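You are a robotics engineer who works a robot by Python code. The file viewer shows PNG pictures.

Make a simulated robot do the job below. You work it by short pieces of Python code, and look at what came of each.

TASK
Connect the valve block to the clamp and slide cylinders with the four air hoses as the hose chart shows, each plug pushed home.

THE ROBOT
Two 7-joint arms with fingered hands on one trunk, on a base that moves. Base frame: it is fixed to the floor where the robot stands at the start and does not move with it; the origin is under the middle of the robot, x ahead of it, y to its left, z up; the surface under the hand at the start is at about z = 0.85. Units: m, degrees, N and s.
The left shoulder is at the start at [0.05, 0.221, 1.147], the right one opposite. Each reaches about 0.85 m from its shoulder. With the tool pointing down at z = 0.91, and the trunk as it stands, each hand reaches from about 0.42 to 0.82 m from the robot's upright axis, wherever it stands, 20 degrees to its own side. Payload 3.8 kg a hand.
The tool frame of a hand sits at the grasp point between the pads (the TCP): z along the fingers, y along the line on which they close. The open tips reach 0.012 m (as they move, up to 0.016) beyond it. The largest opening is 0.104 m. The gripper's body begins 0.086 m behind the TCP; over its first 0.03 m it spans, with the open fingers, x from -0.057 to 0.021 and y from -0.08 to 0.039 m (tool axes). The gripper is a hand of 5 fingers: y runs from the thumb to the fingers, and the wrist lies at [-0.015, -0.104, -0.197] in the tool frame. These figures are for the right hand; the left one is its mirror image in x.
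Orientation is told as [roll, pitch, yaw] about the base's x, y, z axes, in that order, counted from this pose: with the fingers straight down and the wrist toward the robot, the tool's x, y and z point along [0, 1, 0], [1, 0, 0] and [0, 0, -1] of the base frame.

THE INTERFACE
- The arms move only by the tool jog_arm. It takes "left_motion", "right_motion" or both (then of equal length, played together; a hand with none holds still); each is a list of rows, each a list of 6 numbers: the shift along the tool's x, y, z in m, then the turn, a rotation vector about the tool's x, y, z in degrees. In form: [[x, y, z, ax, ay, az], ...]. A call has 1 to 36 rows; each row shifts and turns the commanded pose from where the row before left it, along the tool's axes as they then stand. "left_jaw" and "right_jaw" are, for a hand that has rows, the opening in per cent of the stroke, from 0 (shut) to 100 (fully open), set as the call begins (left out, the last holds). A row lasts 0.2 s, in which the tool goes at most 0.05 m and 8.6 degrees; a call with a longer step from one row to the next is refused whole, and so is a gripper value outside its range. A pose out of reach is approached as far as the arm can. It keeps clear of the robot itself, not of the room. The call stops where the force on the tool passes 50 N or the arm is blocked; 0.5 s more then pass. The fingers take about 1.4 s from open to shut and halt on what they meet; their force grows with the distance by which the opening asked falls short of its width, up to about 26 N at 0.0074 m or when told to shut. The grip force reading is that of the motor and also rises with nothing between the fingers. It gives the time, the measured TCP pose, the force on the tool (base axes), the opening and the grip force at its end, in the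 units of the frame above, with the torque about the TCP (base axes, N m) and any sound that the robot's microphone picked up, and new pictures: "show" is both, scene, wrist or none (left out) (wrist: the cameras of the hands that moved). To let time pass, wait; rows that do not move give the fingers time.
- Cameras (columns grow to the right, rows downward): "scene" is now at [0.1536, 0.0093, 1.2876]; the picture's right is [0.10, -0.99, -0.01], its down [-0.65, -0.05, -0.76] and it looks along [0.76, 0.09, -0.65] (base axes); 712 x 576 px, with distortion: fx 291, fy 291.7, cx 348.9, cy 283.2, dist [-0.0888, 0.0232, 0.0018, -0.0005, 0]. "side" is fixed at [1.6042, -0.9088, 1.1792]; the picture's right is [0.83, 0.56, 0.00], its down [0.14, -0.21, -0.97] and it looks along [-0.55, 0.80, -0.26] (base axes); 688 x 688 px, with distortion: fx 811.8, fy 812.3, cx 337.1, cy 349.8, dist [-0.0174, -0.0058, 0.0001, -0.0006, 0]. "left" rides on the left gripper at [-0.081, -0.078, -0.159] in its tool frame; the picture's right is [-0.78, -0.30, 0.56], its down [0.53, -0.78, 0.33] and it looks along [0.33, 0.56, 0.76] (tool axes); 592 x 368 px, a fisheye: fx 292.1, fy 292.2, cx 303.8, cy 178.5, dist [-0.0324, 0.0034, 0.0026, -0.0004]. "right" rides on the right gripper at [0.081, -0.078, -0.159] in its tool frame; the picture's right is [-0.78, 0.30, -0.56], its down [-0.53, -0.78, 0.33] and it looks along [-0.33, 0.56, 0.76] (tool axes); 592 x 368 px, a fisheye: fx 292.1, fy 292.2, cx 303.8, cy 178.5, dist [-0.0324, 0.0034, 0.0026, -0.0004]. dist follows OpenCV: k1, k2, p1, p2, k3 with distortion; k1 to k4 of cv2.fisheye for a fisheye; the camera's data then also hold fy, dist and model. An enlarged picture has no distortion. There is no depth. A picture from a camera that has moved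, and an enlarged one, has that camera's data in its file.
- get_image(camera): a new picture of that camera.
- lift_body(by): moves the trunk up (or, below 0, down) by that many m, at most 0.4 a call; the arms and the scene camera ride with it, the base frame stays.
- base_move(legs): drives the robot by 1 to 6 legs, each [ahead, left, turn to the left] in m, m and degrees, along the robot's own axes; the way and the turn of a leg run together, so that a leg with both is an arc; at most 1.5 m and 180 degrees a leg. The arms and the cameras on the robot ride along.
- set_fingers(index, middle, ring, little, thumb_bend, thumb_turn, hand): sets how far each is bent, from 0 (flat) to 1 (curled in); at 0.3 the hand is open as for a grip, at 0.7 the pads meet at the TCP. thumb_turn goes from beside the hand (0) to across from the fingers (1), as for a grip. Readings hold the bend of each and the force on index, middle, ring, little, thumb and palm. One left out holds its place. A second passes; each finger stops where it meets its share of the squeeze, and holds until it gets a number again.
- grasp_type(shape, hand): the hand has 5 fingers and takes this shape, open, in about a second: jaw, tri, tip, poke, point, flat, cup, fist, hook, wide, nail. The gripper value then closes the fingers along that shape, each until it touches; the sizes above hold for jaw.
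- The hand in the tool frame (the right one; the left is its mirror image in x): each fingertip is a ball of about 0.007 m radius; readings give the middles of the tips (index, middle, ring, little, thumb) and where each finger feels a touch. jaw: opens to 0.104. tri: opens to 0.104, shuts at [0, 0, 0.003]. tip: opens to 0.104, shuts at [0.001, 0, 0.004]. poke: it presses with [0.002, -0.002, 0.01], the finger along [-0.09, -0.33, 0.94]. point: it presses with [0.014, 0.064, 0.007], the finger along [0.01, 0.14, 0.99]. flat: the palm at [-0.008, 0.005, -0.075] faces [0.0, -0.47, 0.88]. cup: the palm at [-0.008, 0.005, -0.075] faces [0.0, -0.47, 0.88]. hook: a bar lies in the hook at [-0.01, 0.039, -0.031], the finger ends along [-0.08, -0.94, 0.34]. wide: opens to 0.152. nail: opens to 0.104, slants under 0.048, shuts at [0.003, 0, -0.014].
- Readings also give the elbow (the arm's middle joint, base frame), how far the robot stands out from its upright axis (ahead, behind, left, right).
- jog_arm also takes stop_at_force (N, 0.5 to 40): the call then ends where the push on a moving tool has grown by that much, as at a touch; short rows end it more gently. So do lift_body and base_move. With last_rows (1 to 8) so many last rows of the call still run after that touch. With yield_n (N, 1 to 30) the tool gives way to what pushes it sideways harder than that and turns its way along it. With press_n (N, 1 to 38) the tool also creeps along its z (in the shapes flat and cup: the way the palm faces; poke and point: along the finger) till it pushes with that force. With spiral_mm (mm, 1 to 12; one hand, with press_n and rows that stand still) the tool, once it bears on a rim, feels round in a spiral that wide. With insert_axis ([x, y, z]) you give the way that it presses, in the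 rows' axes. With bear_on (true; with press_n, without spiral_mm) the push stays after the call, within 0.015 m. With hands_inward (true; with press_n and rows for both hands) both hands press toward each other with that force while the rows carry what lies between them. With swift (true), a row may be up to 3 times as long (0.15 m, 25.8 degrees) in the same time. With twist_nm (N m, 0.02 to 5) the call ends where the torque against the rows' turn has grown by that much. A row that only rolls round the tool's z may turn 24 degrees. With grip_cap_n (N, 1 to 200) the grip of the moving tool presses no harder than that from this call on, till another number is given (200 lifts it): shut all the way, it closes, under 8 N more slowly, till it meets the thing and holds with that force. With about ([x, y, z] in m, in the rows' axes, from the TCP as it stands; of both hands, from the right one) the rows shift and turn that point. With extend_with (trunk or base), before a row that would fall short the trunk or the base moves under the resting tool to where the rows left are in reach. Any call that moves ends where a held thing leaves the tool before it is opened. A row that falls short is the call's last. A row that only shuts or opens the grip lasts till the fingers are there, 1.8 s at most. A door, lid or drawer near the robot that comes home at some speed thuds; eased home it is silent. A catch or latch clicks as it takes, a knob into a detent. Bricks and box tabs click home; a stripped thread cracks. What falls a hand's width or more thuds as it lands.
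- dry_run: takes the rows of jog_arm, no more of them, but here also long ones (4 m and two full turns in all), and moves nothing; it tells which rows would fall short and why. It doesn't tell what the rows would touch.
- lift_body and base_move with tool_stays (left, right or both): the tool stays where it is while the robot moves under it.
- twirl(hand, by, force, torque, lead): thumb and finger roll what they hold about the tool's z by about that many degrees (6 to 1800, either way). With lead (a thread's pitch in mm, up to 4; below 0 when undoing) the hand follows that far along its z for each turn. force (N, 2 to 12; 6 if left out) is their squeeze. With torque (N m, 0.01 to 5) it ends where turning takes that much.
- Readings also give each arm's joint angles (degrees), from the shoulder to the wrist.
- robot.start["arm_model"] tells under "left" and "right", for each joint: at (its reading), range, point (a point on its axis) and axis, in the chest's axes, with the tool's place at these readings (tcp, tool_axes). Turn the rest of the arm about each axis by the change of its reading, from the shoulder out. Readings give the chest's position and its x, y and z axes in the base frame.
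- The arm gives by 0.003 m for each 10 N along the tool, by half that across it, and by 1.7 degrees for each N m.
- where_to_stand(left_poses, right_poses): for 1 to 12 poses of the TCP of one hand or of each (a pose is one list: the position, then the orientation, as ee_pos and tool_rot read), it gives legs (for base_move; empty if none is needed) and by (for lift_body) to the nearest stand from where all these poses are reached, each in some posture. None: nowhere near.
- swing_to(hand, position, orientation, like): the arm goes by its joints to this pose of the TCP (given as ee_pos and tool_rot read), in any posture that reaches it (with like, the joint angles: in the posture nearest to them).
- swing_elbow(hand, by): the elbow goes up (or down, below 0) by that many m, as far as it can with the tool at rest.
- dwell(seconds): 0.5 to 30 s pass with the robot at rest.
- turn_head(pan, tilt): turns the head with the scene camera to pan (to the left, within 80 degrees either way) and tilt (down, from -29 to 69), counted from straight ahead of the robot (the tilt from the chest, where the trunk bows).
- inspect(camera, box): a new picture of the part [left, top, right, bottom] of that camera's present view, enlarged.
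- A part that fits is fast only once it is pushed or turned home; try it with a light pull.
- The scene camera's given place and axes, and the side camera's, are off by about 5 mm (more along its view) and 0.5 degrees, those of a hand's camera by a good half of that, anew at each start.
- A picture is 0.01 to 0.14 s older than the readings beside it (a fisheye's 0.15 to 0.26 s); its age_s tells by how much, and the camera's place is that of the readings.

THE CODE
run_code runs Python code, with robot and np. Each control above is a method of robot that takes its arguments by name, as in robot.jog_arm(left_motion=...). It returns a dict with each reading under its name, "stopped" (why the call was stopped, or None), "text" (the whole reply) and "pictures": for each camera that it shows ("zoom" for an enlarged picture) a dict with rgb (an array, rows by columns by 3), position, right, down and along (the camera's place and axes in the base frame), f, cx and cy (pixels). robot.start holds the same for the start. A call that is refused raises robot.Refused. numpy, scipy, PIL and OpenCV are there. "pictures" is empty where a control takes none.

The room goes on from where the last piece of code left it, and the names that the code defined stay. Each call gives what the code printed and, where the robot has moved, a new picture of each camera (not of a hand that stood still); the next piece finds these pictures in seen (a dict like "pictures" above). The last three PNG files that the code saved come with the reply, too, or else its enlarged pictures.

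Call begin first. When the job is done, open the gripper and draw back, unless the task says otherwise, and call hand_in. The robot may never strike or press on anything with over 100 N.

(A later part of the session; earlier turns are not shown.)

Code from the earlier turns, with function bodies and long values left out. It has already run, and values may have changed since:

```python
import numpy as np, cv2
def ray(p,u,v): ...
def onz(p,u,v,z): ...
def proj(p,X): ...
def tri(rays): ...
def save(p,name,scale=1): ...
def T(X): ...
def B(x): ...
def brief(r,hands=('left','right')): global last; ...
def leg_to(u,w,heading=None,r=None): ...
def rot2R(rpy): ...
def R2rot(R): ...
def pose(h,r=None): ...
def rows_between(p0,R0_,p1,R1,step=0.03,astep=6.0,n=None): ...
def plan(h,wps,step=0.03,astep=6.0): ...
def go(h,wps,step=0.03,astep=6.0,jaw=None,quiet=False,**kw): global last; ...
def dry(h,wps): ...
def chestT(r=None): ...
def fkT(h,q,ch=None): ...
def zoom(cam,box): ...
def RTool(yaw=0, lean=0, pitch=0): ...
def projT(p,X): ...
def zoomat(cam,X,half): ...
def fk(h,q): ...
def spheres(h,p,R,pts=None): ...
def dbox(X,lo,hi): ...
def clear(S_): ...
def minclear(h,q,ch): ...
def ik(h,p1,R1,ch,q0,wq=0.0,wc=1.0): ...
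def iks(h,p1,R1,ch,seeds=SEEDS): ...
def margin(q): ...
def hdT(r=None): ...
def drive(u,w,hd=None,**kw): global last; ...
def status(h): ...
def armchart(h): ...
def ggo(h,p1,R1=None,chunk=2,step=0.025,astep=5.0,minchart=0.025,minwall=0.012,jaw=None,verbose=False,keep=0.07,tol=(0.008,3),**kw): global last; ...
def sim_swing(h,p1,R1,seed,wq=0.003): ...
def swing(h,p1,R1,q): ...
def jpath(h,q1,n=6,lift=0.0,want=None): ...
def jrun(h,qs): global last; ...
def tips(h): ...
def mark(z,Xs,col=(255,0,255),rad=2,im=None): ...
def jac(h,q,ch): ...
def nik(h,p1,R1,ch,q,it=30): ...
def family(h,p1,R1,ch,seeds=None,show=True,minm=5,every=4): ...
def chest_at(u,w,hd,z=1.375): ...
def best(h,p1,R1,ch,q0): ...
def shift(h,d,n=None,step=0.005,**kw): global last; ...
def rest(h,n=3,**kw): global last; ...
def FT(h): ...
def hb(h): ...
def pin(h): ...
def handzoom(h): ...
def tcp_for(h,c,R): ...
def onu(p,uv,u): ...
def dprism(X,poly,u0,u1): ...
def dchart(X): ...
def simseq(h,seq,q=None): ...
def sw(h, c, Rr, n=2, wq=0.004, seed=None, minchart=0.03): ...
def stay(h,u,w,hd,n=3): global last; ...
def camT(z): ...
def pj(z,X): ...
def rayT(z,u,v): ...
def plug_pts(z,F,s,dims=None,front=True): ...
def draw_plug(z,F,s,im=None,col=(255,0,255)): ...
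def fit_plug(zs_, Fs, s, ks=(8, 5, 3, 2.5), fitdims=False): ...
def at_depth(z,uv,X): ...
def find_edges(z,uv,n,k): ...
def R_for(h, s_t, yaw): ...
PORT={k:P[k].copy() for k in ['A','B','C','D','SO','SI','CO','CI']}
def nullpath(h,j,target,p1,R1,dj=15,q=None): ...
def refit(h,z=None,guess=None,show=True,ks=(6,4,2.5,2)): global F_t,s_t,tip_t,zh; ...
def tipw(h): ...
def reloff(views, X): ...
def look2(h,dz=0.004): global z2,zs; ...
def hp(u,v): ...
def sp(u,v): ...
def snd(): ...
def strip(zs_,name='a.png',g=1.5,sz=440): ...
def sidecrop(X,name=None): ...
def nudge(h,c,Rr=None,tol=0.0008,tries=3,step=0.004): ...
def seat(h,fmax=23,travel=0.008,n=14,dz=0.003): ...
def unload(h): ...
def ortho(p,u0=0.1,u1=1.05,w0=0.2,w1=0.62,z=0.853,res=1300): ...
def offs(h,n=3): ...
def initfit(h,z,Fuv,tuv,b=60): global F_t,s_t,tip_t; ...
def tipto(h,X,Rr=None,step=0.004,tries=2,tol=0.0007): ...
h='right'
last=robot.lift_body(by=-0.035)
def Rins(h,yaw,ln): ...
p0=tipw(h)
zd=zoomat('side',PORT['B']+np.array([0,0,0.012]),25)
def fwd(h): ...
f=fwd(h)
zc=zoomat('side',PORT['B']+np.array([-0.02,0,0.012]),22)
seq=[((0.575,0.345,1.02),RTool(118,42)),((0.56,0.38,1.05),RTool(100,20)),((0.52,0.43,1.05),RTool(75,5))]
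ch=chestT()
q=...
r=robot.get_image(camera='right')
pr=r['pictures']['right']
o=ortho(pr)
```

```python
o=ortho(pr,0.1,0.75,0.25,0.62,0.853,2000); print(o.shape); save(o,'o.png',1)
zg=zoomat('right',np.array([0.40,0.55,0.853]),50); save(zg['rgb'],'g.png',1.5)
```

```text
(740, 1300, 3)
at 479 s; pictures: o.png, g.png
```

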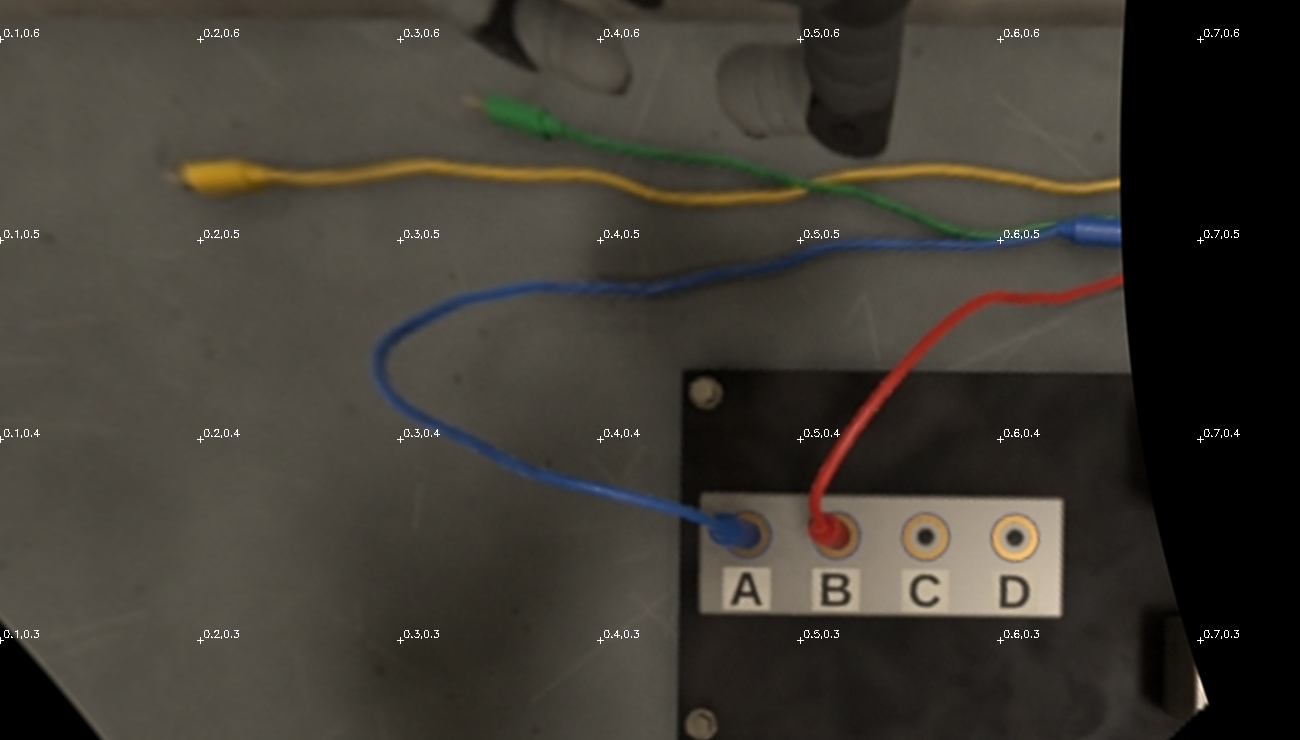

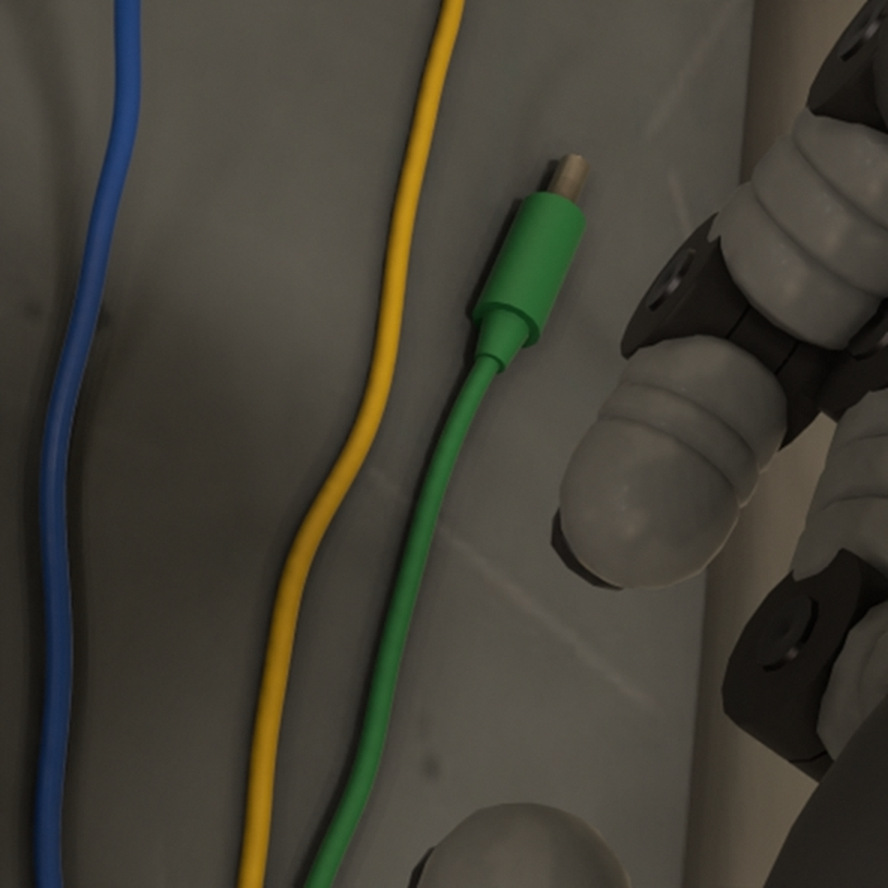

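```python
q=np.array(last['right_joint angles'])
for st in [(0.483,-0.227,74,1.28),(0.40,-0.23,80,1.27),(0.327,-0.234,87,1.27)]:
    ch=chest_at(*st); print(st)
    for c,R in [((0.358,0.563,0.858),RTool(-14,-26)),((0.358,0.54,0.858),RTool(-10,-26)),((0.358,0.577,0.858),RTool(80,35)),((0.358,0.577,0.858),RTool(50,25,15)),((0.31,0.555,0.858),RTool(80,35)),((0.21,0.532,0.858),RTool(0,-26))]:
        for seed in [q,np.array([34.,60,-40,80,21,-40,34])]:
            res=ik(h,tcp_for(h,np.array(c),R),R,ch,seed,0.001,0.0)
            print('  ',c,np.round(res[0]),np.round(res[1:],4),minclear(h,res[0],ch))
```

```text
(0.483, -0.227, 74, 1.28)
   (0.358, 0.563, 0.858) [ 16.  90. -64.  75.  24. -24. 149.] [0.0029 0.0133] {'chart': 0.089, 'wall': 0.002, 'table': 0.005, 'valve': 0.094, 'slide': 0.224, 'clamp': 0.252, 'card': 0.557}
   (0.358, 0.563, 0.858) [ 13.  90. -61.  75.  24. -24. 149.] [0.0029 0.0096] {'chart': 0.089, 'wall': 0.002, 'table': 0.005, 'valve': 0.094, 'slide': 0.224, 'clamp': 0.252, 'card': 0.557}
   (0.358, 0.54, 0.858) [  74.   93. -123.   81.   17.  -24.  151.] [0.0058 0.0236] {'chart': 0.092, 'wall': 0.024, 'table': 0.005, 'valve': 0.083, 'slide': 0.217, 'clamp': 0.242, 'card': 0.544}
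   (0.358, 0.54, 0.858) [  73.   93. -121.   81.   17.  -24.  151.] [0.0112 0.0208] {'chart': 0.092, 'wall': 0.024, 'table': 0.005, 'valve': 0.083, 'slide': 0.217, 'clamp': 0.242, 'card': 0.544}
   (0.358, 0.577, 0.858) [ 20.  89. -69.  67. 107.   6. -43.] [0.0007 0.0081] {'chart': 0.085, 'wall': -0.006, 'table': 0.012, 'valve': 0.057, 'slide': 0.213, 'clamp': 0.25, 'card': 0.558}
   (0.358, 0.577, 0.858) [ 16.  89. -64.  67. 107.   6. -43.] [0.001  0.0087] {'chart': 0.085, 'wall': -0.006, 'table': 0.012, 'valve': 0.057, 'slide': 0.213, 'clamp': 0.25, 'card': 0.557}
   (0.358, 0.577, 0.858) [ 12.  88. -61.  73. -17. -25. 111.] [0.0002 0.0108] {'chart': 0.082, 'wall': -0.009, 'table': 0.006, 'valve': 0.079, 'slide': 0.214, 'clamp': 0.24, 'card': 0.556}
   (0.358, 0.577, 0.858) [  7.  88. -56.  73. -17. -25. 111.] [0.0002 0.0047] {'chart': 0.082, 'wall': -0.009, 'table': 0.006, 'valve': 0.079, 'slide': 0.214, 'clamp': 0.24, 'card': 0.556}
   (0.31, 0.555, 0.858) [  5.  85. -45.  71.   7.  -8.  51.] [0.0003 0.0063] {'chart': 0.074, 'wall': 0.016, 'table': 0.012, 'valve': 0.09, 'slide': 0.239, 'clamp': 0.263, 'card': 0.557}
   (0.31, 0.555, 0.858) [  4.  85. -44.  71.   7.  -8.  51.] [0.0002 0.0016] {'chart': 0.074, 'wall': 0.016, 'table': 0.012, 'valve': 0.09, 'slide': 0.239, 'clamp': 0.262, 'card': 0.557}
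   (0.21, 0.532, 0.858) [ 33.  74. -62.  66.  36. -27. 113.] [0.001  0.0099] {'chart': 0.044, 'wall': 0.03, 'table': 0.005, 'valve': 0.151, 'slide': 0.249, 'clamp': 0.258, 'card': 0.596}
   (0.21, 0.532, 0.858) [  9.  65. -21.  66.  33. -34.  95.] [0.0013 0.0025] {'chart': -0.0, 'wall': 0.03, 'table': 0.005, 'valve': 0.136, 'slide': 0.208, 'clamp': 0.208, 'card': 0.576}
(0.4, -0.23, 80, 1.27)
   (0.358, 0.563, 0.858) [-11. 103. -69.  80. 150.  21.  47.] [0.0313 0.0644] {'chart': 0.114, 'wall': 0.002, 'table': 0.005, 'valve': 0.094, 'slide': 0.227, 'clamp': 0.262, 'card': 0.704}
   (0.358, 0.563, 0.858) [  86.  111. -135.   80.   13.  -17.  150.] [0.0094 0.0902] {'chart': 0.085, 'wall': 0.002, 'table': 0.005, 'valve': 0.094, 'slide': 0.227, 'clamp': 0.258, 'card': 0.594}
   (0.358, 0.54, 0.858) [ -0. 104. -79.  85. 145.  24.  46.] [0.0218 0.0233] {'chart': 0.118, 'wall': 0.024, 'table': 0.005, 'valve': 0.083, 'slide': 0.218, 'clamp': 0.248, 'card': 0.695}
   (0.358, 0.54, 0.858) [  4. 104. -83.  85. 146.  23.  44.] [0.0104 0.0351] {'chart': 0.118, 'wall': 0.024, 'table': 0.005, 'valve': 0.083, 'slide': 0.218, 'clamp': 0.248, 'card': 0.69}
   (0.358, 0.577, 0.858) [ -3. 100. -77.  71.  98.  30. -12.] [0.0002 0.0037] {'chart': 0.104, 'wall': -0.006, 'table': 0.012, 'valve': 0.057, 'slide': 0.216, 'clamp': 0.263, 'card': 0.69}
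   (0.358, 0.577, 0.858) [ 19.  99. -94.  71.  94.  27. -13.] [0.0006 0.0083] {'chart': 0.103, 'wall': -0.006, 'table': 0.012, 'valve': 0.057, 'slide': 0.216, 'clamp': 0.263, 'card': 0.674}
   (0.358, 0.577, 0.858) [  6.  99. -83.  78. 137.  34. -21.] [0.0012 0.0062] {'chart': 0.104, 'wall': -0.009, 'table': 0.006, 'valve': 0.079, 'slide': 0.219, 'clamp': 0.252, 'card': 0.683}
   (0.358, 0.577, 0.858) [  42.  100. -111.   78.  -44.  -30.  151.] [0.0199 0.0207] {'chart': 0.1, 'wall': -0.009, 'table': 0.006, 'valve': 0.079, 'slide': 0.219, 'clamp': 0.252, 'card': 0.657}
   (0.31, 0.555, 0.858) [ -6. 102. -68.  78. 110.  25. -27.] [0.0001 0.0051] {'chart': 0.11, 'wall': 0.016, 'table': 0.012, 'valve': 0.09, 'slide': 0.257, 'clamp': 0.292, 'card': 0.699}
   (0.31, 0.555, 0.858) [ 19. 100. -86.  78. 108.  21. -30.] [0.0016 0.0097] {'chart': 0.107, 'wall': 0.016, 'table': 0.012, 'valve': 0.09, 'slide': 0.257, 'clamp': 0.292, 'card': 0.677}
   (0.21, 0.532, 0.858) [  75.   96. -122.   80.   16.  -18.  147.] [0.0011 0.0143] {'chart': 0.085, 'wall': 0.03, 'table': 0.005, 'valve': 0.161, 'slide': 0.321, 'clamp': 0.338, 'card': 0.664}
   (0.21, 0.532, 0.858) [  74.   96. -122.   80.   16.  -17.  148.] [0.0016 0.0117] {'chart': 0.085, 'wall': 0.03, 'table': 0.005, 'valve': 0.161, 'slide': 0.321, 'clamp': 0.338, 'card': 0.664}
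(0.327, -0.234, 87, 1.27)
   (0.358, 0.563, 0.858) [  15.  100. -114.   75.  125.   31.   81.] [0.0014 0.0047] {'chart': 0.106, 'wall': 0.002, 'table': 0.005, 'valve': 0.094, 'slide': 0.227, 'clamp': 0.262, 'card': 0.726}
   (0.358, 0.563, 0.858) [   9.  100. -110.   75.  125.   32.   82.] [0.0001 0.0128] {'chart': 0.105, 'wall': 0.002, 'table': 0.005, 'valve': 0.094, 'slide': 0.227, 'clamp': 0.262, 'card': 0.726}
   (0.358, 0.54, 0.858) [   8.  101. -110.   79.  125.   37.   79.] [0.0003 0.0041] {'chart': 0.109, 'wall': 0.024, 'table': 0.005, 'valve': 0.083, 'slide': 0.218, 'clamp': 0.248, 'card': 0.717}
   (0.358, 0.54, 0.858) [  21.  102. -120.   79.  123.   35.   77.] [0.0009 0.0131] {'chart': 0.111, 'wall': 0.024, 'table': 0.005, 'valve': 0.083, 'slide': 0.218, 'clamp': 0.248, 'card': 0.717}
   (0.358, 0.577, 0.858) [-12.  94. -97.  63. 108.  52.  -0.] [0.     0.0038] {'chart': 0.089, 'wall': -0.006, 'table': 0.012, 'valve': 0.057, 'slide': 0.216, 'clamp': 0.263, 'card': 0.707}
   (0.358, 0.577, 0.858) [   5.   95. -112.   63.  106.   51.   -0.] [0.0012 0.0121] {'chart': 0.091, 'wall': -0.006, 'table': 0.012, 'valve': 0.057, 'slide': 0.216, 'clamp': 0.263, 'card': 0.707}
   (0.358, 0.577, 0.858) [ -8.  96. -97.  72. 132.  49.   7.] [0.0001 0.0045] {'chart': 0.094, 'wall': -0.009, 'table': 0.006, 'valve': 0.079, 'slide': 0.219, 'clamp': 0.252, 'card': 0.722}
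   (0.358, 0.577, 0.858) [  66.  109. -147.   73.  -62.  -35.  172.] [2.7204 4.2833] {'chart': 0.101, 'wall': -0.008, 'table': 0.008, 'valve': 0.081, 'slide': 0.222, 'clamp': 0.255, 'card': 0.725}
   (0.31, 0.555, 0.858) [ -7. 100. -93.  74. 110.  46. -10.] [0.0001 0.0037] {'chart': 0.107, 'wall': 0.016, 'table': 0.012, 'valve': 0.09, 'slide': 0.257, 'clamp': 0.292, 'card': 0.755}
   (0.31, 0.555, 0.858) [  19.  102. -112.   74.  104.   42.  -12.] [0.0002 0.0115] {'chart': 0.109, 'wall': 0.016, 'table': 0.012, 'valve': 0.09, 'slide': 0.257, 'clamp': 0.292, 'card': 0.755}
   (0.21, 0.532, 0.858) [  9. 103. -90.  82. 132.  24.  56.] [0.0037 0.0039] {'chart': 0.116, 'wall': 0.03, 'table': 0.005, 'valve': 0.161, 'slide': 0.342, 'clamp': 0.364, 'card': 0.814}
   (0.21, 0.532, 0.858) [ 22. 104. -99.  82. 133.  22.  51.] [0.003 0.011] {'chart': 0.115, 'wall': 0.03, 'table': 0.005, 'valve': 0.161, 'slide': 0.342, 'clamp': 0.364, 'card': 0.8}
at 479 s; pictures: none, as the robot has not moved
```

```python
drive(0.335,-0.234,86); print(status(h), hdT()); hb(h); print(pin(h))
Rg=RTool(-14,-26)
seq=[((0.29,0.47,1.04),RTool(60,-3)),((0.32,0.50,1.03),RTool(25,-15)),((0.34,0.52,1.0),Rg),((0.35,0.53,0.93),Rg),((0.358,0.563,0.86),Rg)]
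q=np.array(last['right_joint angles']); ch=chestT()
for c,R in seq:
    res=ik(h,tcp_for(h,np.array(c),R),R,ch,q,0.004,0.0); q=res[0]
    print(c,np.round(q),np.round(res[1:],4),minclear(h,q,ch))
```

```text
t 481.4 stopped None
  left T [-0.1774 -0.4426  1.1983] rot [0.1, 0.2, 133.0] F [-0.1, -0.9, 0.0] op 0.0379 gf 0.1 q [54.0, 40.4, -20.6, 112.8, 45.5, -108.1, 31.5] elbT [ 0.0915 -0.621   1.1617]
  right T [0.2357 0.4194 1.037 ] rot [-4.9, -0.1, 133.8] F [-0.2, 0.7, 0.5] op 0.0207 gf 0.0 q [-6.8, 140.2, -86.6, 104.3, 63.1, 50.2, 41.9] elbT [0.3076 0.1988 1.4824]
  base T [ 0.3325 -0.2384] 133.0 chest [ 0.3554 -0.2357  1.2819] trunk [-0.351, 0.105]
{'chart': 0.133, 'wall': 0.133, 'table': 0.21, 'valve': 0.255, 'slide': 0.416, 'clamp': 0.444, 'card': 0.82} 86.4
t 481.4 None [0.2357 0.4194 1.037 ] F [-0.6  0.4  0.5] op 0.0207 gf 0.0 ff [0.1, 0.1, 0.1, 0.0, 0.0, 0.0] tips [0.0013, 0.0178, -0.0142] [0.0016, -0.0178, -0.0152] touch None
[0.2355 0.4152 1.0512]
(0.29, 0.47, 1.04) [-16. 132. -93.  95.  78.  55.  60.] [0.0026 0.055 ] {'chart': 0.174, 'wall': 0.069, 'table': 0.198, 'valve': 0.224, 'slide': 0.369, 'clamp': 0.405, 'card': 0.765}
(0.32, 0.5, 1.03) [-23. 128. -94.  95.  96.  53.  83.] [0.0017 0.0261] {'chart': 0.177, 'wall': 0.048, 'table': 0.185, 'valve': 0.211, 'slide': 0.332, 'clamp': 0.371, 'card': 0.734}
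(0.34, 0.52, 1.0) [-20. 127. -91. 103. 126.  38.  89.] [0.0126 0.0211] {'chart': 0.161, 'wall': 0.045, 'table': 0.147, 'valve': 0.185, 'slide': 0.299, 'clamp': 0.338, 'card': 0.745}
(0.35, 0.53, 0.93) [-21. 114. -87.  93. 132.  38.  82.] [0.0002 0.0028] {'chart': 0.143, 'wall': 0.035, 'table': 0.077, 'valve': 0.132, 'slide': 0.263, 'clamp': 0.291, 'card': 0.734}
(0.358, 0.563, 0.86) [-19.  98. -85.  74. 130.  32.  83.] [0.0002 0.0054] {'chart': 0.112, 'wall': 0.002, 'table': 0.007, 'valve': 0.096, 'slide': 0.228, 'clamp': 0.263, 'card': 0.726}
at 481 s; pictures: scene, right, left, side
```

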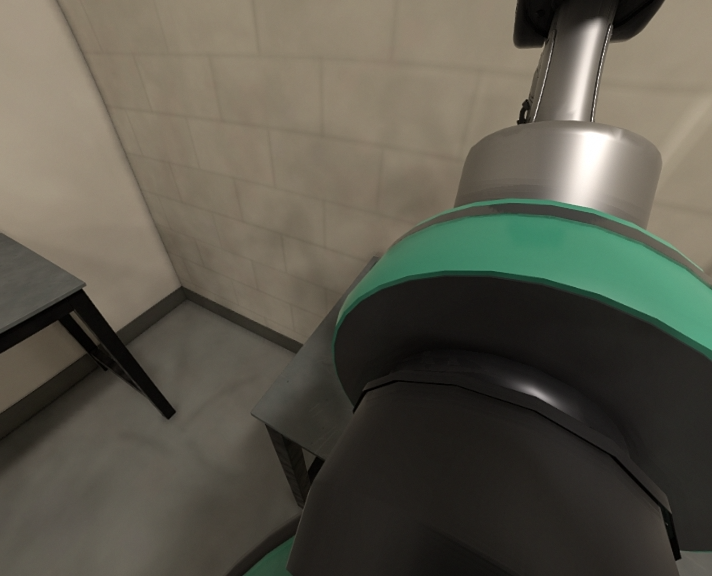

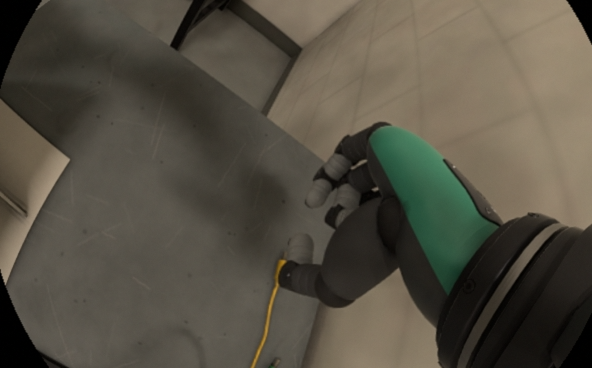

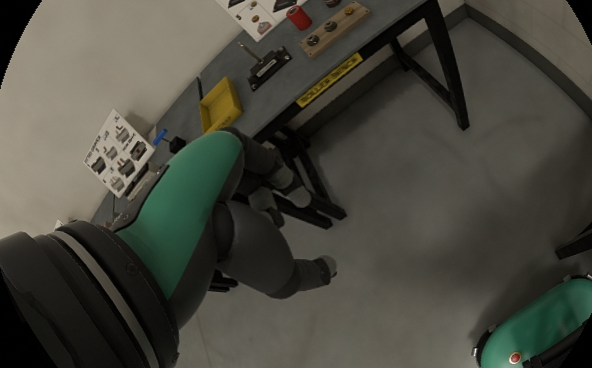

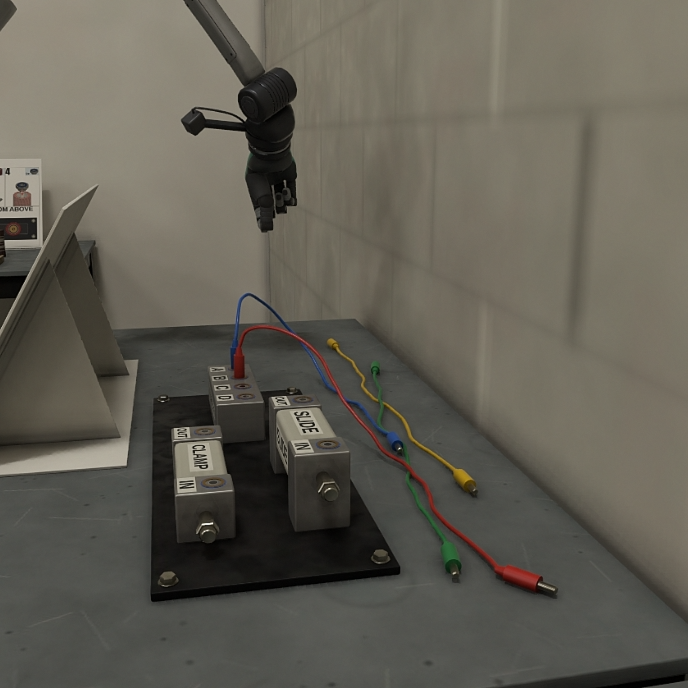

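```python
for c,R in seq[:3]:
    sw(h,np.array(c),R,2)
ggo(h,tcp_for(h,np.array([0.345,0.535,0.92]),Rg),Rg,step=0.02,jaw=20); hb(h); print(pin(h))
zs=zoomat('side',np.array([0.36,0.56,0.92]),70)
im=zs['rgb'].copy()
import cv2
pn=pin(h)
for dw in (0.0,0.03,0.04,0.05,0.06):
    a=projT(zs,np.array([0.365,pn[1]+dw,0.90])); b=projT(zs,np.array([0.365,pn[1]+dw,1.0]))
    cv2.line(im,tuple(int(x) for x in a),tuple(int(x) for x in b),(255,0,255),1)
a=projT(zs,np.array([0.25,0.605,0.849])); b=projT(zs,np.array([0.5,0.605,0.849])); cv2.line(im,tuple(int(x) for x in a),tuple(int(x) for x in b),(0,255,255),1)
save(im,'s.png',1.6)
r=robot.get_image(camera='right'); pr=r['pictures']['right']; save(pr['rgb'],'r.png',2)
```

```text
t 482.4 None [-9.5, 136.8, -90.5, 100.2, 69.8, 52.1, 49.9] dq 1 0.15 0.1
  t 483.3 None [-14.6, 132.1, -93.2, 94.7, 76.4, 54.8, 59.9] dq 3 0.174 0.07
t 483.3 stopped None
  right T [0.2931 0.4704 1.0249] rot [3.2, 0.1, 106.8] F [0.3, 0.4, 0.3] op 0.0207 gf 0.0 q [-14.6, 132.1, -93.2, 94.7, 76.4, 54.8, 59.9] elbT [0.2969 0.225  1.4473]
  base T [ 0.3326 -0.2383] 133.0 chest [ 0.3561 -0.2357  1.2807] trunk [-0.351, 0.105]
  t 484.3 None [-18.2, 130.4, -94.7, 95.2, 86.5, 54.6, 70.4] dq 5 0.178 0.056
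  t 485.2 None [-23.4, 128.4, -94.2, 95.4, 96.3, 53.5, 82.6] dq 5 0.176 0.047
t 485.2 stopped None
  right T [0.3193 0.5011 1.015 ] rot [15.2, -0.1, 71.3] F [-0.7, -0.9, 0.2] op 0.0207 gf 0.0 q [-23.4, 128.4, -94.2, 95.4, 96.3, 53.5, 82.6] elbT [0.2783 0.239  1.4239]
  base T [ 0.3326 -0.2383] 133.0 chest [ 0.3555 -0.2351  1.2808] trunk [-0.351, 0.105]
  t 486.2 None [-21.0, 127.9, -93.5, 99.6, 109.1, 45.8, 87.4] dq 4 0.175 0.051
  t 487.2 None [-19.9, 127.3, -90.5, 103.1, 126.5, 37.3, 88.4] dq 4 0.16 0.046
t 487.2 stopped None
  right T [0.3357 0.5196 0.9863] rot [25.8, -0.1, 32.4] F [0.5, 0.2, 0.9] op 0.0207 gf 0.2 q [-19.9, 127.3, -90.5, 103.1, 126.5, 37.3, 88.4] elbT [0.289  0.2409 1.4238]
  base T [ 0.3326 -0.2383] 133.0 chest [ 0.3546 -0.2354  1.2804] trunk [-0.351, 0.105]
t 489.8 stopped None
  right T [0.3427 0.537  0.9044] rot [26.0, 0.0, 32.5] F [0.6, 0.4, -0.2] op 0.0207 gf 0.0 q [-20.2, 112.4, -86.6, 91.0, 132.5, 36.4, 81.1] elbT [0.3138 0.2691 1.3553]
  base T [ 0.3326 -0.2383] 133.0 chest [ 0.3546 -0.2349  1.2804] trunk [-0.351, 0.105]
  err 0.0020 m 0.1 deg swings 0 worst {'chart': 0.143, 'wall': 0.029, 'table': 0.066, 'valve': 0.129, 'slide': 0.262, 'clamp': 0.29, 'card': 0.738}
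t 489.8 None [0.3427 0.537  0.9044] F [ 0.2  0.7 -0.2] op 0.0207 gf 0.0 ff [0.1, 0.0, 0.0, 0.0, 0.0, 0.1] tips [0.0013, 0.0178, -0.0142] [0.0016, -0.0178, -0.0152] touch None
[0.3462 0.5361 0.9187]
at 490 s; pictures: scene, right, side, s.png, r.png
```

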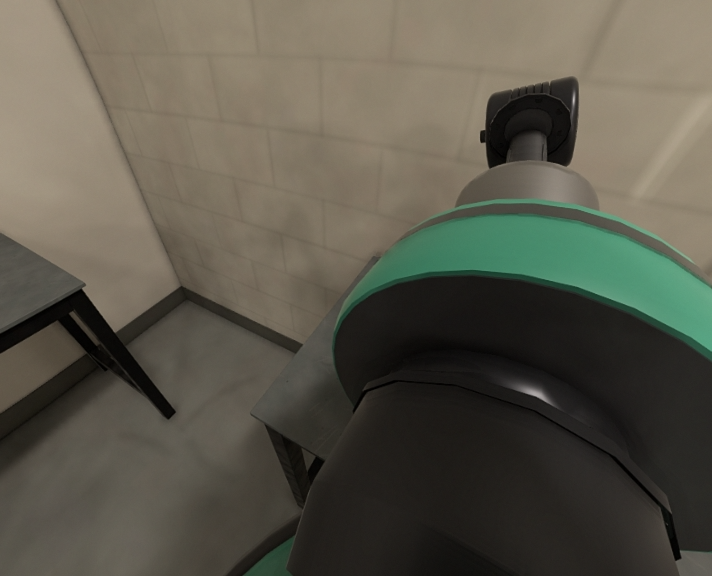

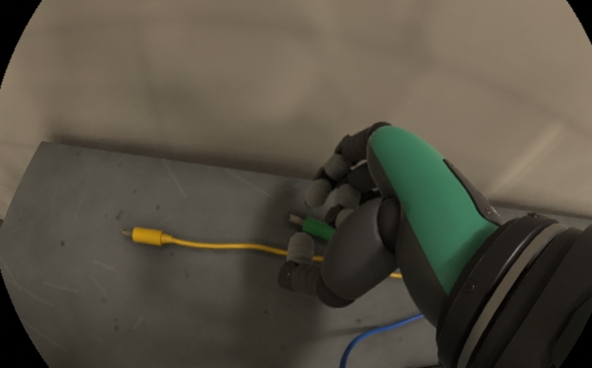

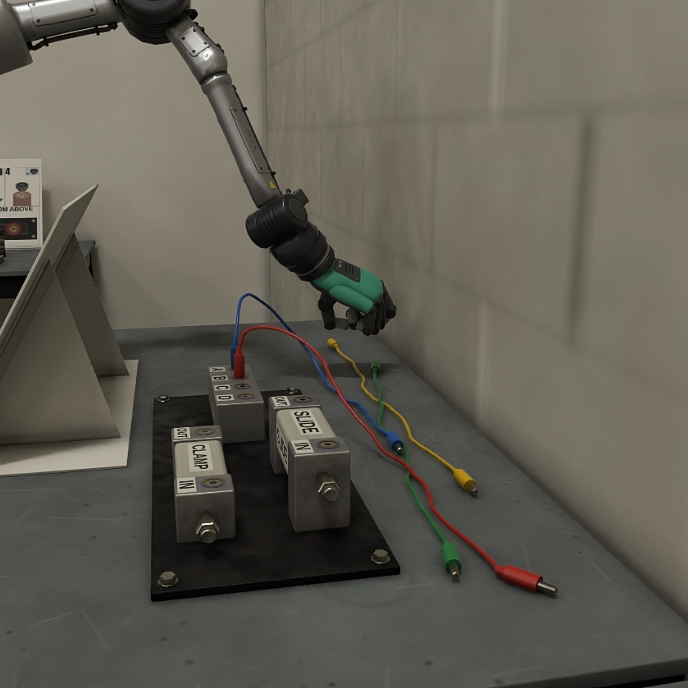

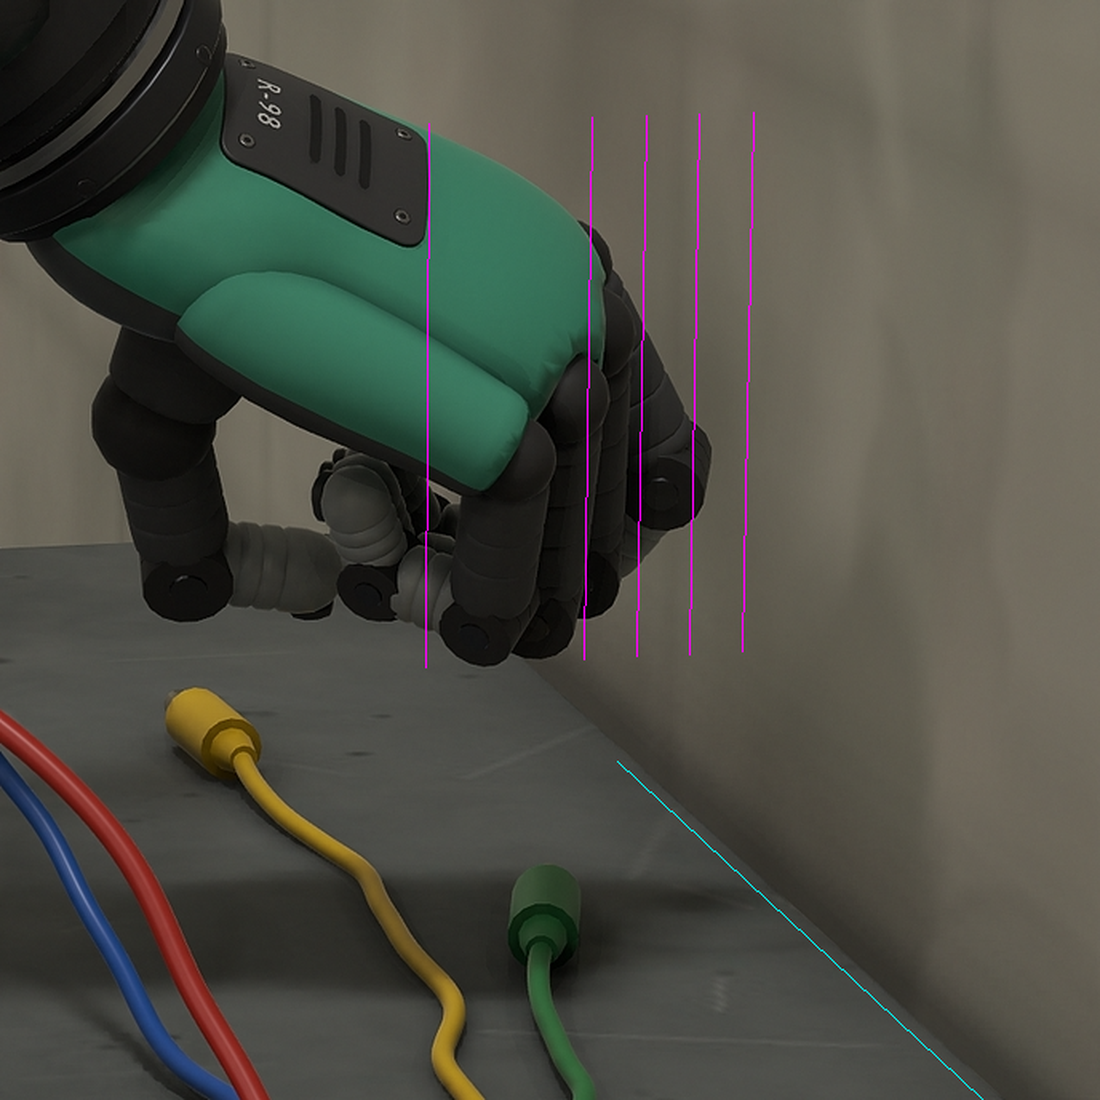

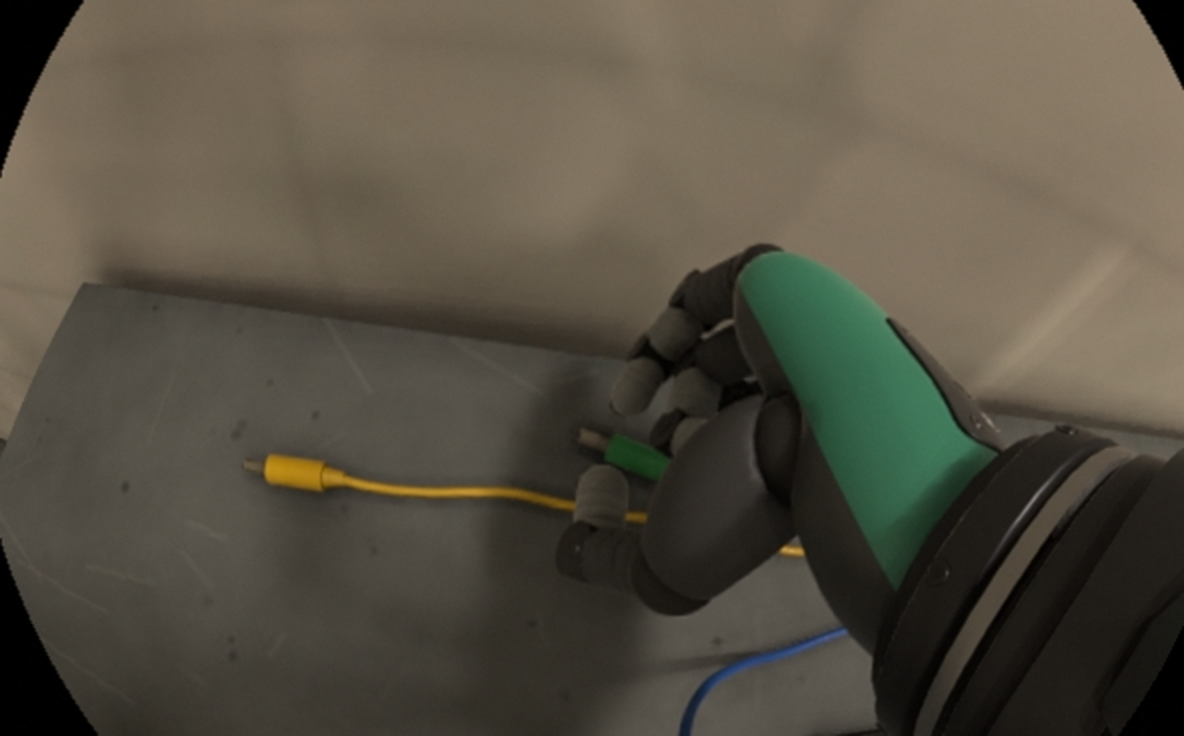

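```python
o=ortho(pr,0.1,0.6,0.40,0.64,0.851,2400); save(o,'o.png',1)
q=np.array(last['right_joint angles']); ch=chestT()
for c,R in [((0.29,0.535,0.90),RTool(0,-5)),((0.29,0.535,0.858),RTool(0,-5)),((0.33,0.44,0.858),RTool(0,-5)),((0.42,0.547,0.858),RTool(-10,-5)),((0.44,0.505,0.858),RTool(-10,-5)),((0.388,0.542,0.858),RTool(-35,-26)),((0.25,0.50,0.858),RTool(-35,-26))]:
    res=ik(h,tcp_for(h,np.array(c),R),R,ch,q,0.004,0.0); q=res[0]
    print(c,np.round(q),np.round(res[1:],4),minclear(h,q,ch))
```

```text
(0.29, 0.535, 0.9) [-40. 118. -64.  89. 139.  20.  61.] [0.0008 0.0135] {'chart': 0.148, 'wall': 0.027, 'table': 0.058, 'valve': 0.182, 'slide': 0.343, 'clamp': 0.373, 'card': 0.828}
(0.29, 0.535, 0.858) [-45. 111. -56.  83. 148.  19.  49.] [0.0134 0.0446] {'chart': 0.13, 'wall': 0.027, 'table': 0.016, 'valve': 0.161, 'slide': 0.331, 'clamp': 0.357, 'card': 0.828}
(0.33, 0.44, 0.858) [-43. 116. -63. 105. 155.  37.  42.] [0.0135 0.1331] {'chart': 0.087, 'wall': 0.122, 'table': 0.016, 'valve': 0.093, 'slide': 0.29, 'clamp': 0.301, 'card': 0.788}
(0.42, 0.547, 0.858) [-41. 103. -72.  77. 132.  24.  73.] [0.0021 0.0219] {'chart': 0.117, 'wall': 0.015, 'table': 0.016, 'valve': 0.104, 'slide': 0.222, 'clamp': 0.264, 'card': 0.711}
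(0.44, 0.505, 0.858) [-41. 105. -75.  87. 139.  32.  66.] [0.0003 0.0022] {'chart': 0.122, 'wall': 0.057, 'table': 0.016, 'valve': 0.069, 'slide': 0.194, 'clamp': 0.231, 'card': 0.691}
(0.388, 0.542, 0.858) [-43. 104. -65.  85. 161.  30.  75.] [0.0208 0.2258] {'chart': 0.118, 'wall': 0.028, 'table': 0.005, 'valve': 0.079, 'slide': 0.235, 'clamp': 0.266, 'card': 0.728}
(0.25, 0.5, 0.858) [-66. 125. -45.  94. 164.  27.  91.] [ 21.3814 229.1638] {'chart': 0.1, 'wall': 0.063, 'table': 0.009, 'valve': 0.165, 'slide': 0.351, 'clamp': 0.376, 'card': 0.859}
at 490 s; pictures: o.png
```

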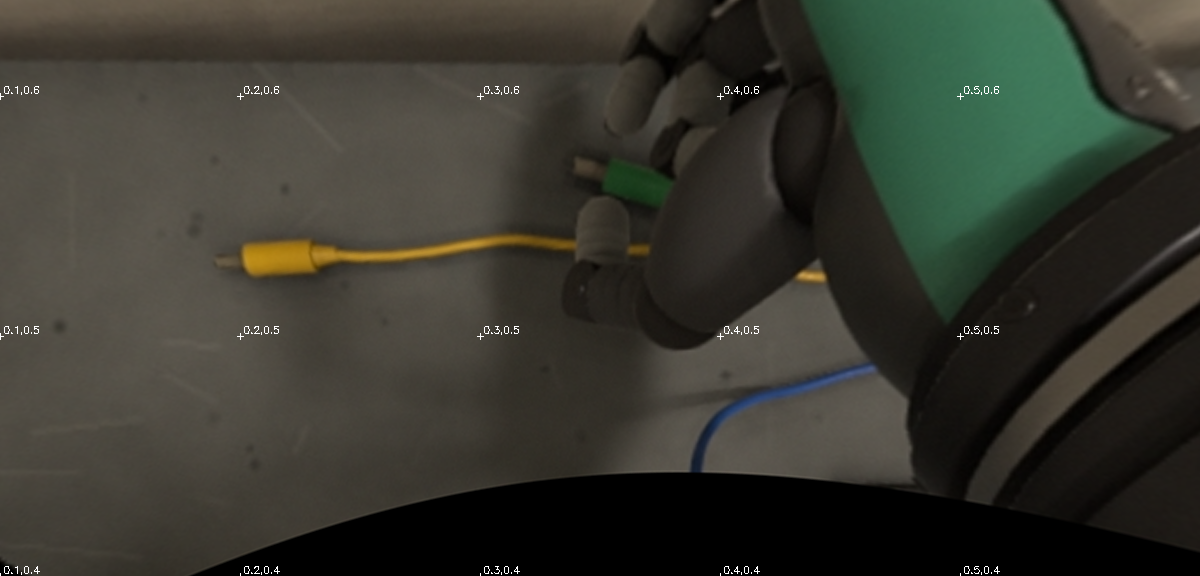

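```python
Rg=RTool(2,-26)
q=np.array(last['right_joint angles']); ch=chestT()
for c,R in [((0.28,0.53,0.92),RTool(-5,-26)),((0.217,0.53,0.90),Rg),((0.217,0.532,0.858),Rg),((0.235,0.46,0.865),RTool(20,-26)),((0.26,0.385,0.858),RTool(35,-26))]:
    res=ik(h,tcp_for(h,np.array(c),R),R,ch,q,0.004,0.0); q=res[0]
    print(c,np.round(q),np.round(res[1:],4),minclear(h,q,ch))
sw(h,np.array([0.28,0.53,0.92]),RTool(-5,-26),2)
sw(h,np.array([0.217,0.53,0.89]),Rg,2); hb(h); print(pin(h))
z=handzoom(h); save(z['rgb'],'zh.png',1.5)
```

```text
(0.28, 0.53, 0.92) [-20. 114. -80.  91. 129.  34.  75.] [0.0001 0.0008] {'chart': 0.146, 'wall': 0.033, 'table': 0.067, 'valve': 0.159, 'slide': 0.305, 'clamp': 0.331, 'card': 0.785}
(0.217, 0.53, 0.9) [-19. 110. -71.  86. 127.  28.  68.] [0.0001 0.0016] {'chart': 0.143, 'wall': 0.031, 'table': 0.047, 'valve': 0.179, 'slide': 0.344, 'clamp': 0.369, 'card': 0.835}
(0.217, 0.532, 0.858) [-19. 102. -68.  79. 129.  27.  63.] [0.0001 0.0013] {'chart': 0.12, 'wall': 0.029, 'table': 0.005, 'valve': 0.154, 'slide': 0.332, 'clamp': 0.356, 'card': 0.821}
(0.235, 0.46, 0.865) [-22. 106. -74.  90. 113.  43.  65.] [0.0002 0.0056] {'chart': 0.12, 'wall': 0.089, 'table': 0.012, 'valve': 0.117, 'slide': 0.29, 'clamp': 0.308, 'card': 0.791}
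(0.26, 0.385, 0.858) [-25. 106. -78.  97. 105.  55.  56.] [0.0001 0.0029] {'chart': 0.097, 'wall': 0.15, 'table': 0.005, 'valve': 0.086, 'slide': 0.253, 'clamp': 0.264, 'card': 0.754}
  t 490.5 None [-19.5, 113.5, -83.3, 91.5, 131.3, 35.0, 77.5] dq 0 0.144 0.032
  t 491.3 None [-21.4, 114.3, -78.7, 91.2, 129.4, 34.1, 75.8] dq 2 0.145 0.033
t 491.3 stopped None
  right T [0.2763 0.5308 0.9059] rot [25.8, 0.0, 41.7] F [0.0, -0.2, -0.3] op 0.0207 gf 0.0 q [-21.4, 114.3, -78.7, 91.2, 129.4, 34.1, 75.8] elbT [0.3051 0.268  1.3635]
  base T [ 0.3325 -0.2384] 133.0 chest [ 0.3537 -0.2367  1.2812] trunk [-0.351, 0.105]
  t 492.1 None [-21.0, 111.8, -74.0, 88.1, 129.0, 31.1, 71.7] dq 0 0.145 0.033
  t 492.9 None [-20.5, 108.2, -69.2, 83.8, 127.4, 27.6, 67.8] dq 1 0.137 0.029
t 492.9 stopped None
  right T [0.2132 0.5322 0.8741] rot [25.7, 0.1, 48.7] F [-0.9, 0.2, 0.6] op 0.0207 gf 0.0 q [-20.5, 108.2, -69.2, 83.8, 127.4, 27.6, 67.8] elbT [0.3124 0.2741 1.335 ]
  base T [ 0.3326 -0.2383] 133.0 chest [ 0.3543 -0.2348  1.2803] trunk [-0.351, 0.105]
t 492.9 None [0.2132 0.5322 0.8741] F [-0.8 -0.5  0.6] op 0.0207 gf 0.0 ff [0.0, 0.0, 0.0, 0.0, 0.0, 0.0] tips [0.0013, 0.0178, -0.0142] [0.0016, -0.0178, -0.0152] touch None
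[0.2168 0.5324 0.8885]
at 493 s; pictures: scene, right, side, zh.png
```

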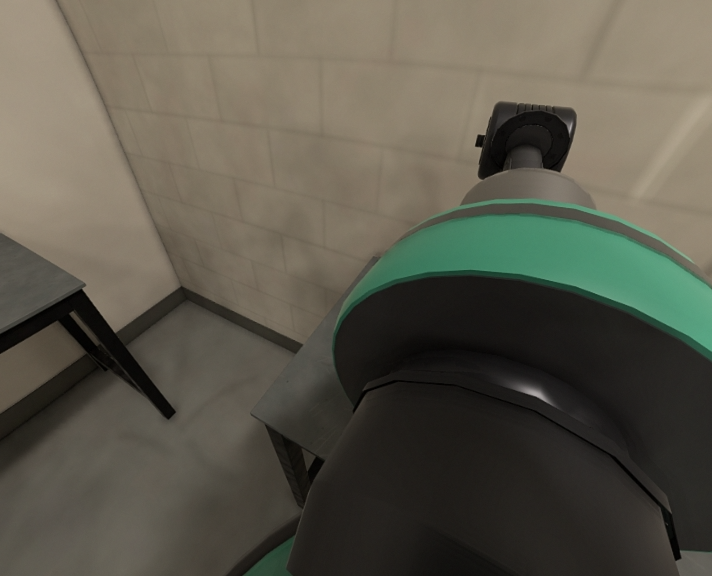

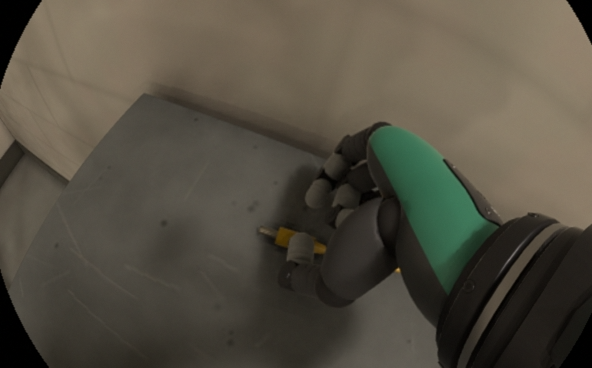

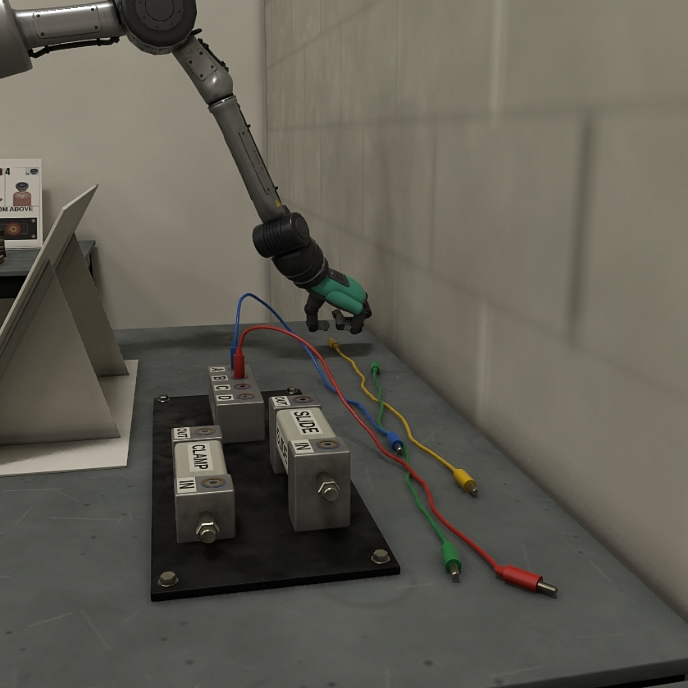

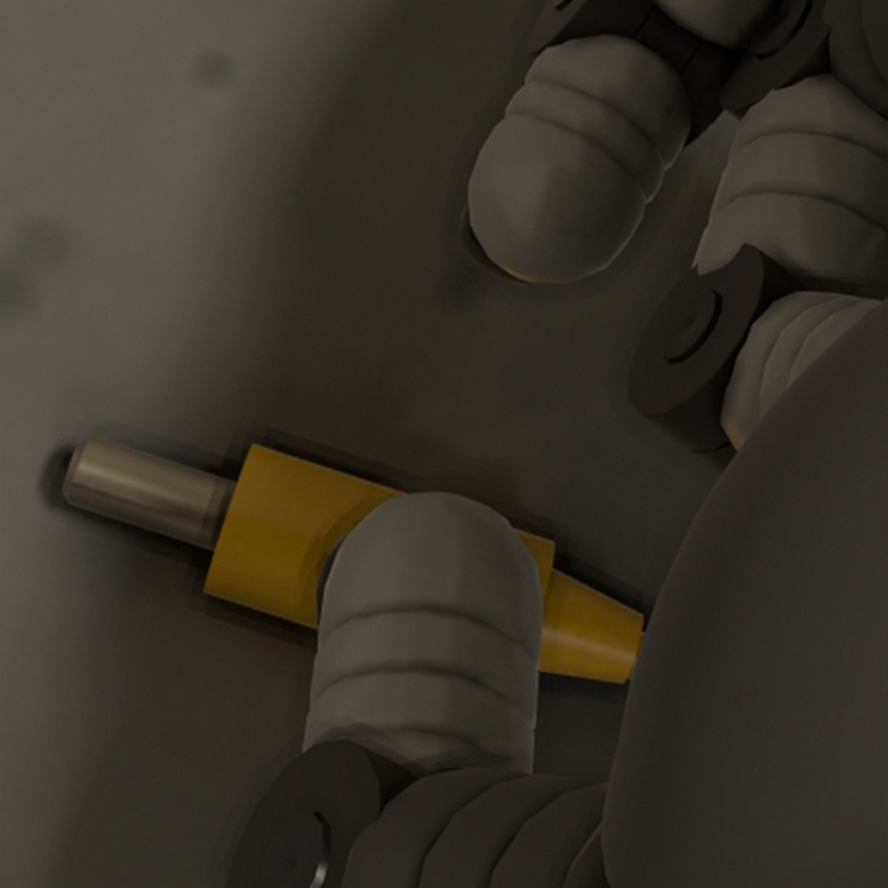

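```python
def lie(z,Fuv,Tuv,Cuv,zz,k=1.5):
    F=T(onz(z,Fuv[0]/k,Fuv[1]/k,zz)); t=T(onz(z,Tuv[0]/k,Tuv[1]/k,zz)); c=T(onz(z,Cuv[0]/k,Cuv[1]/k,zz))
    ax=t-c; ax[2]=0; L=np.linalg.norm(ax); ax/=L
    yaw=np.degrees(np.arctan2(-ax[1],-ax[0]))
    print('F',F,'ax',ax,'yaw',round(yaw,1),'stem',round(np.linalg.norm(t-F),4),'L',round(L,4))
    return F,ax,yaw
def down(h,c,Rg,ztab):
    c=c.copy(); c[2]=ztab+0.020
    nudge(h,c,Rg); print('above',pin(h))
    shift(h,np.array([0,0,-0.016]),n=8,stop_at_force=3); hb(h); print(pin(h),FT(h))
def close(h):
    rest(h,8,**{h+'_jaw':0},grip_cap_n=10,press_n=3); hb(h); print(pin(h))
F,ax,yaw=lie(z,(229,519),(70,472),(636,649),0.857)
Rg=RTool(yaw,-26)
down(h,F-ax*0.015,Rg,0.849)
za=handzoom(h); zs=zoomat('side',pin(h)+np.array([0,0,0.01]),40)
strip([za,zs])
```

```text
F [0.1997 0.5297 0.857 ] ax [-0.9963 -0.0863  0.    ] yaw 5.0 stem 0.0139 L 0.0496
above [0.2148 0.5296 0.8682]
t 499.0 stopped in row 7 (right hand): the force on the tool changed by as much as was asked; the commanded pose now lies on the row's line, as far along as the tool got [0.211  0.5303 0.8433] F [1.  0.1 1.3] op 0.0207 gf 0.1 ff [0.5, 0.5, 0.1, 0.1, 0.1, 0.0] tips [0.0039, 0.0173, -0.0143] [0.0016, -0.0178, -0.0152] touch [[-0.0028, 0.0204, -0.0083], [-0.0085, 0.0023, -0.0236], None, None, None]
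[0.2147 0.5307 0.8576] [0.9935 0.1137 1.3   ]
at 499 s; pictures: scene, right, side, a.png
```

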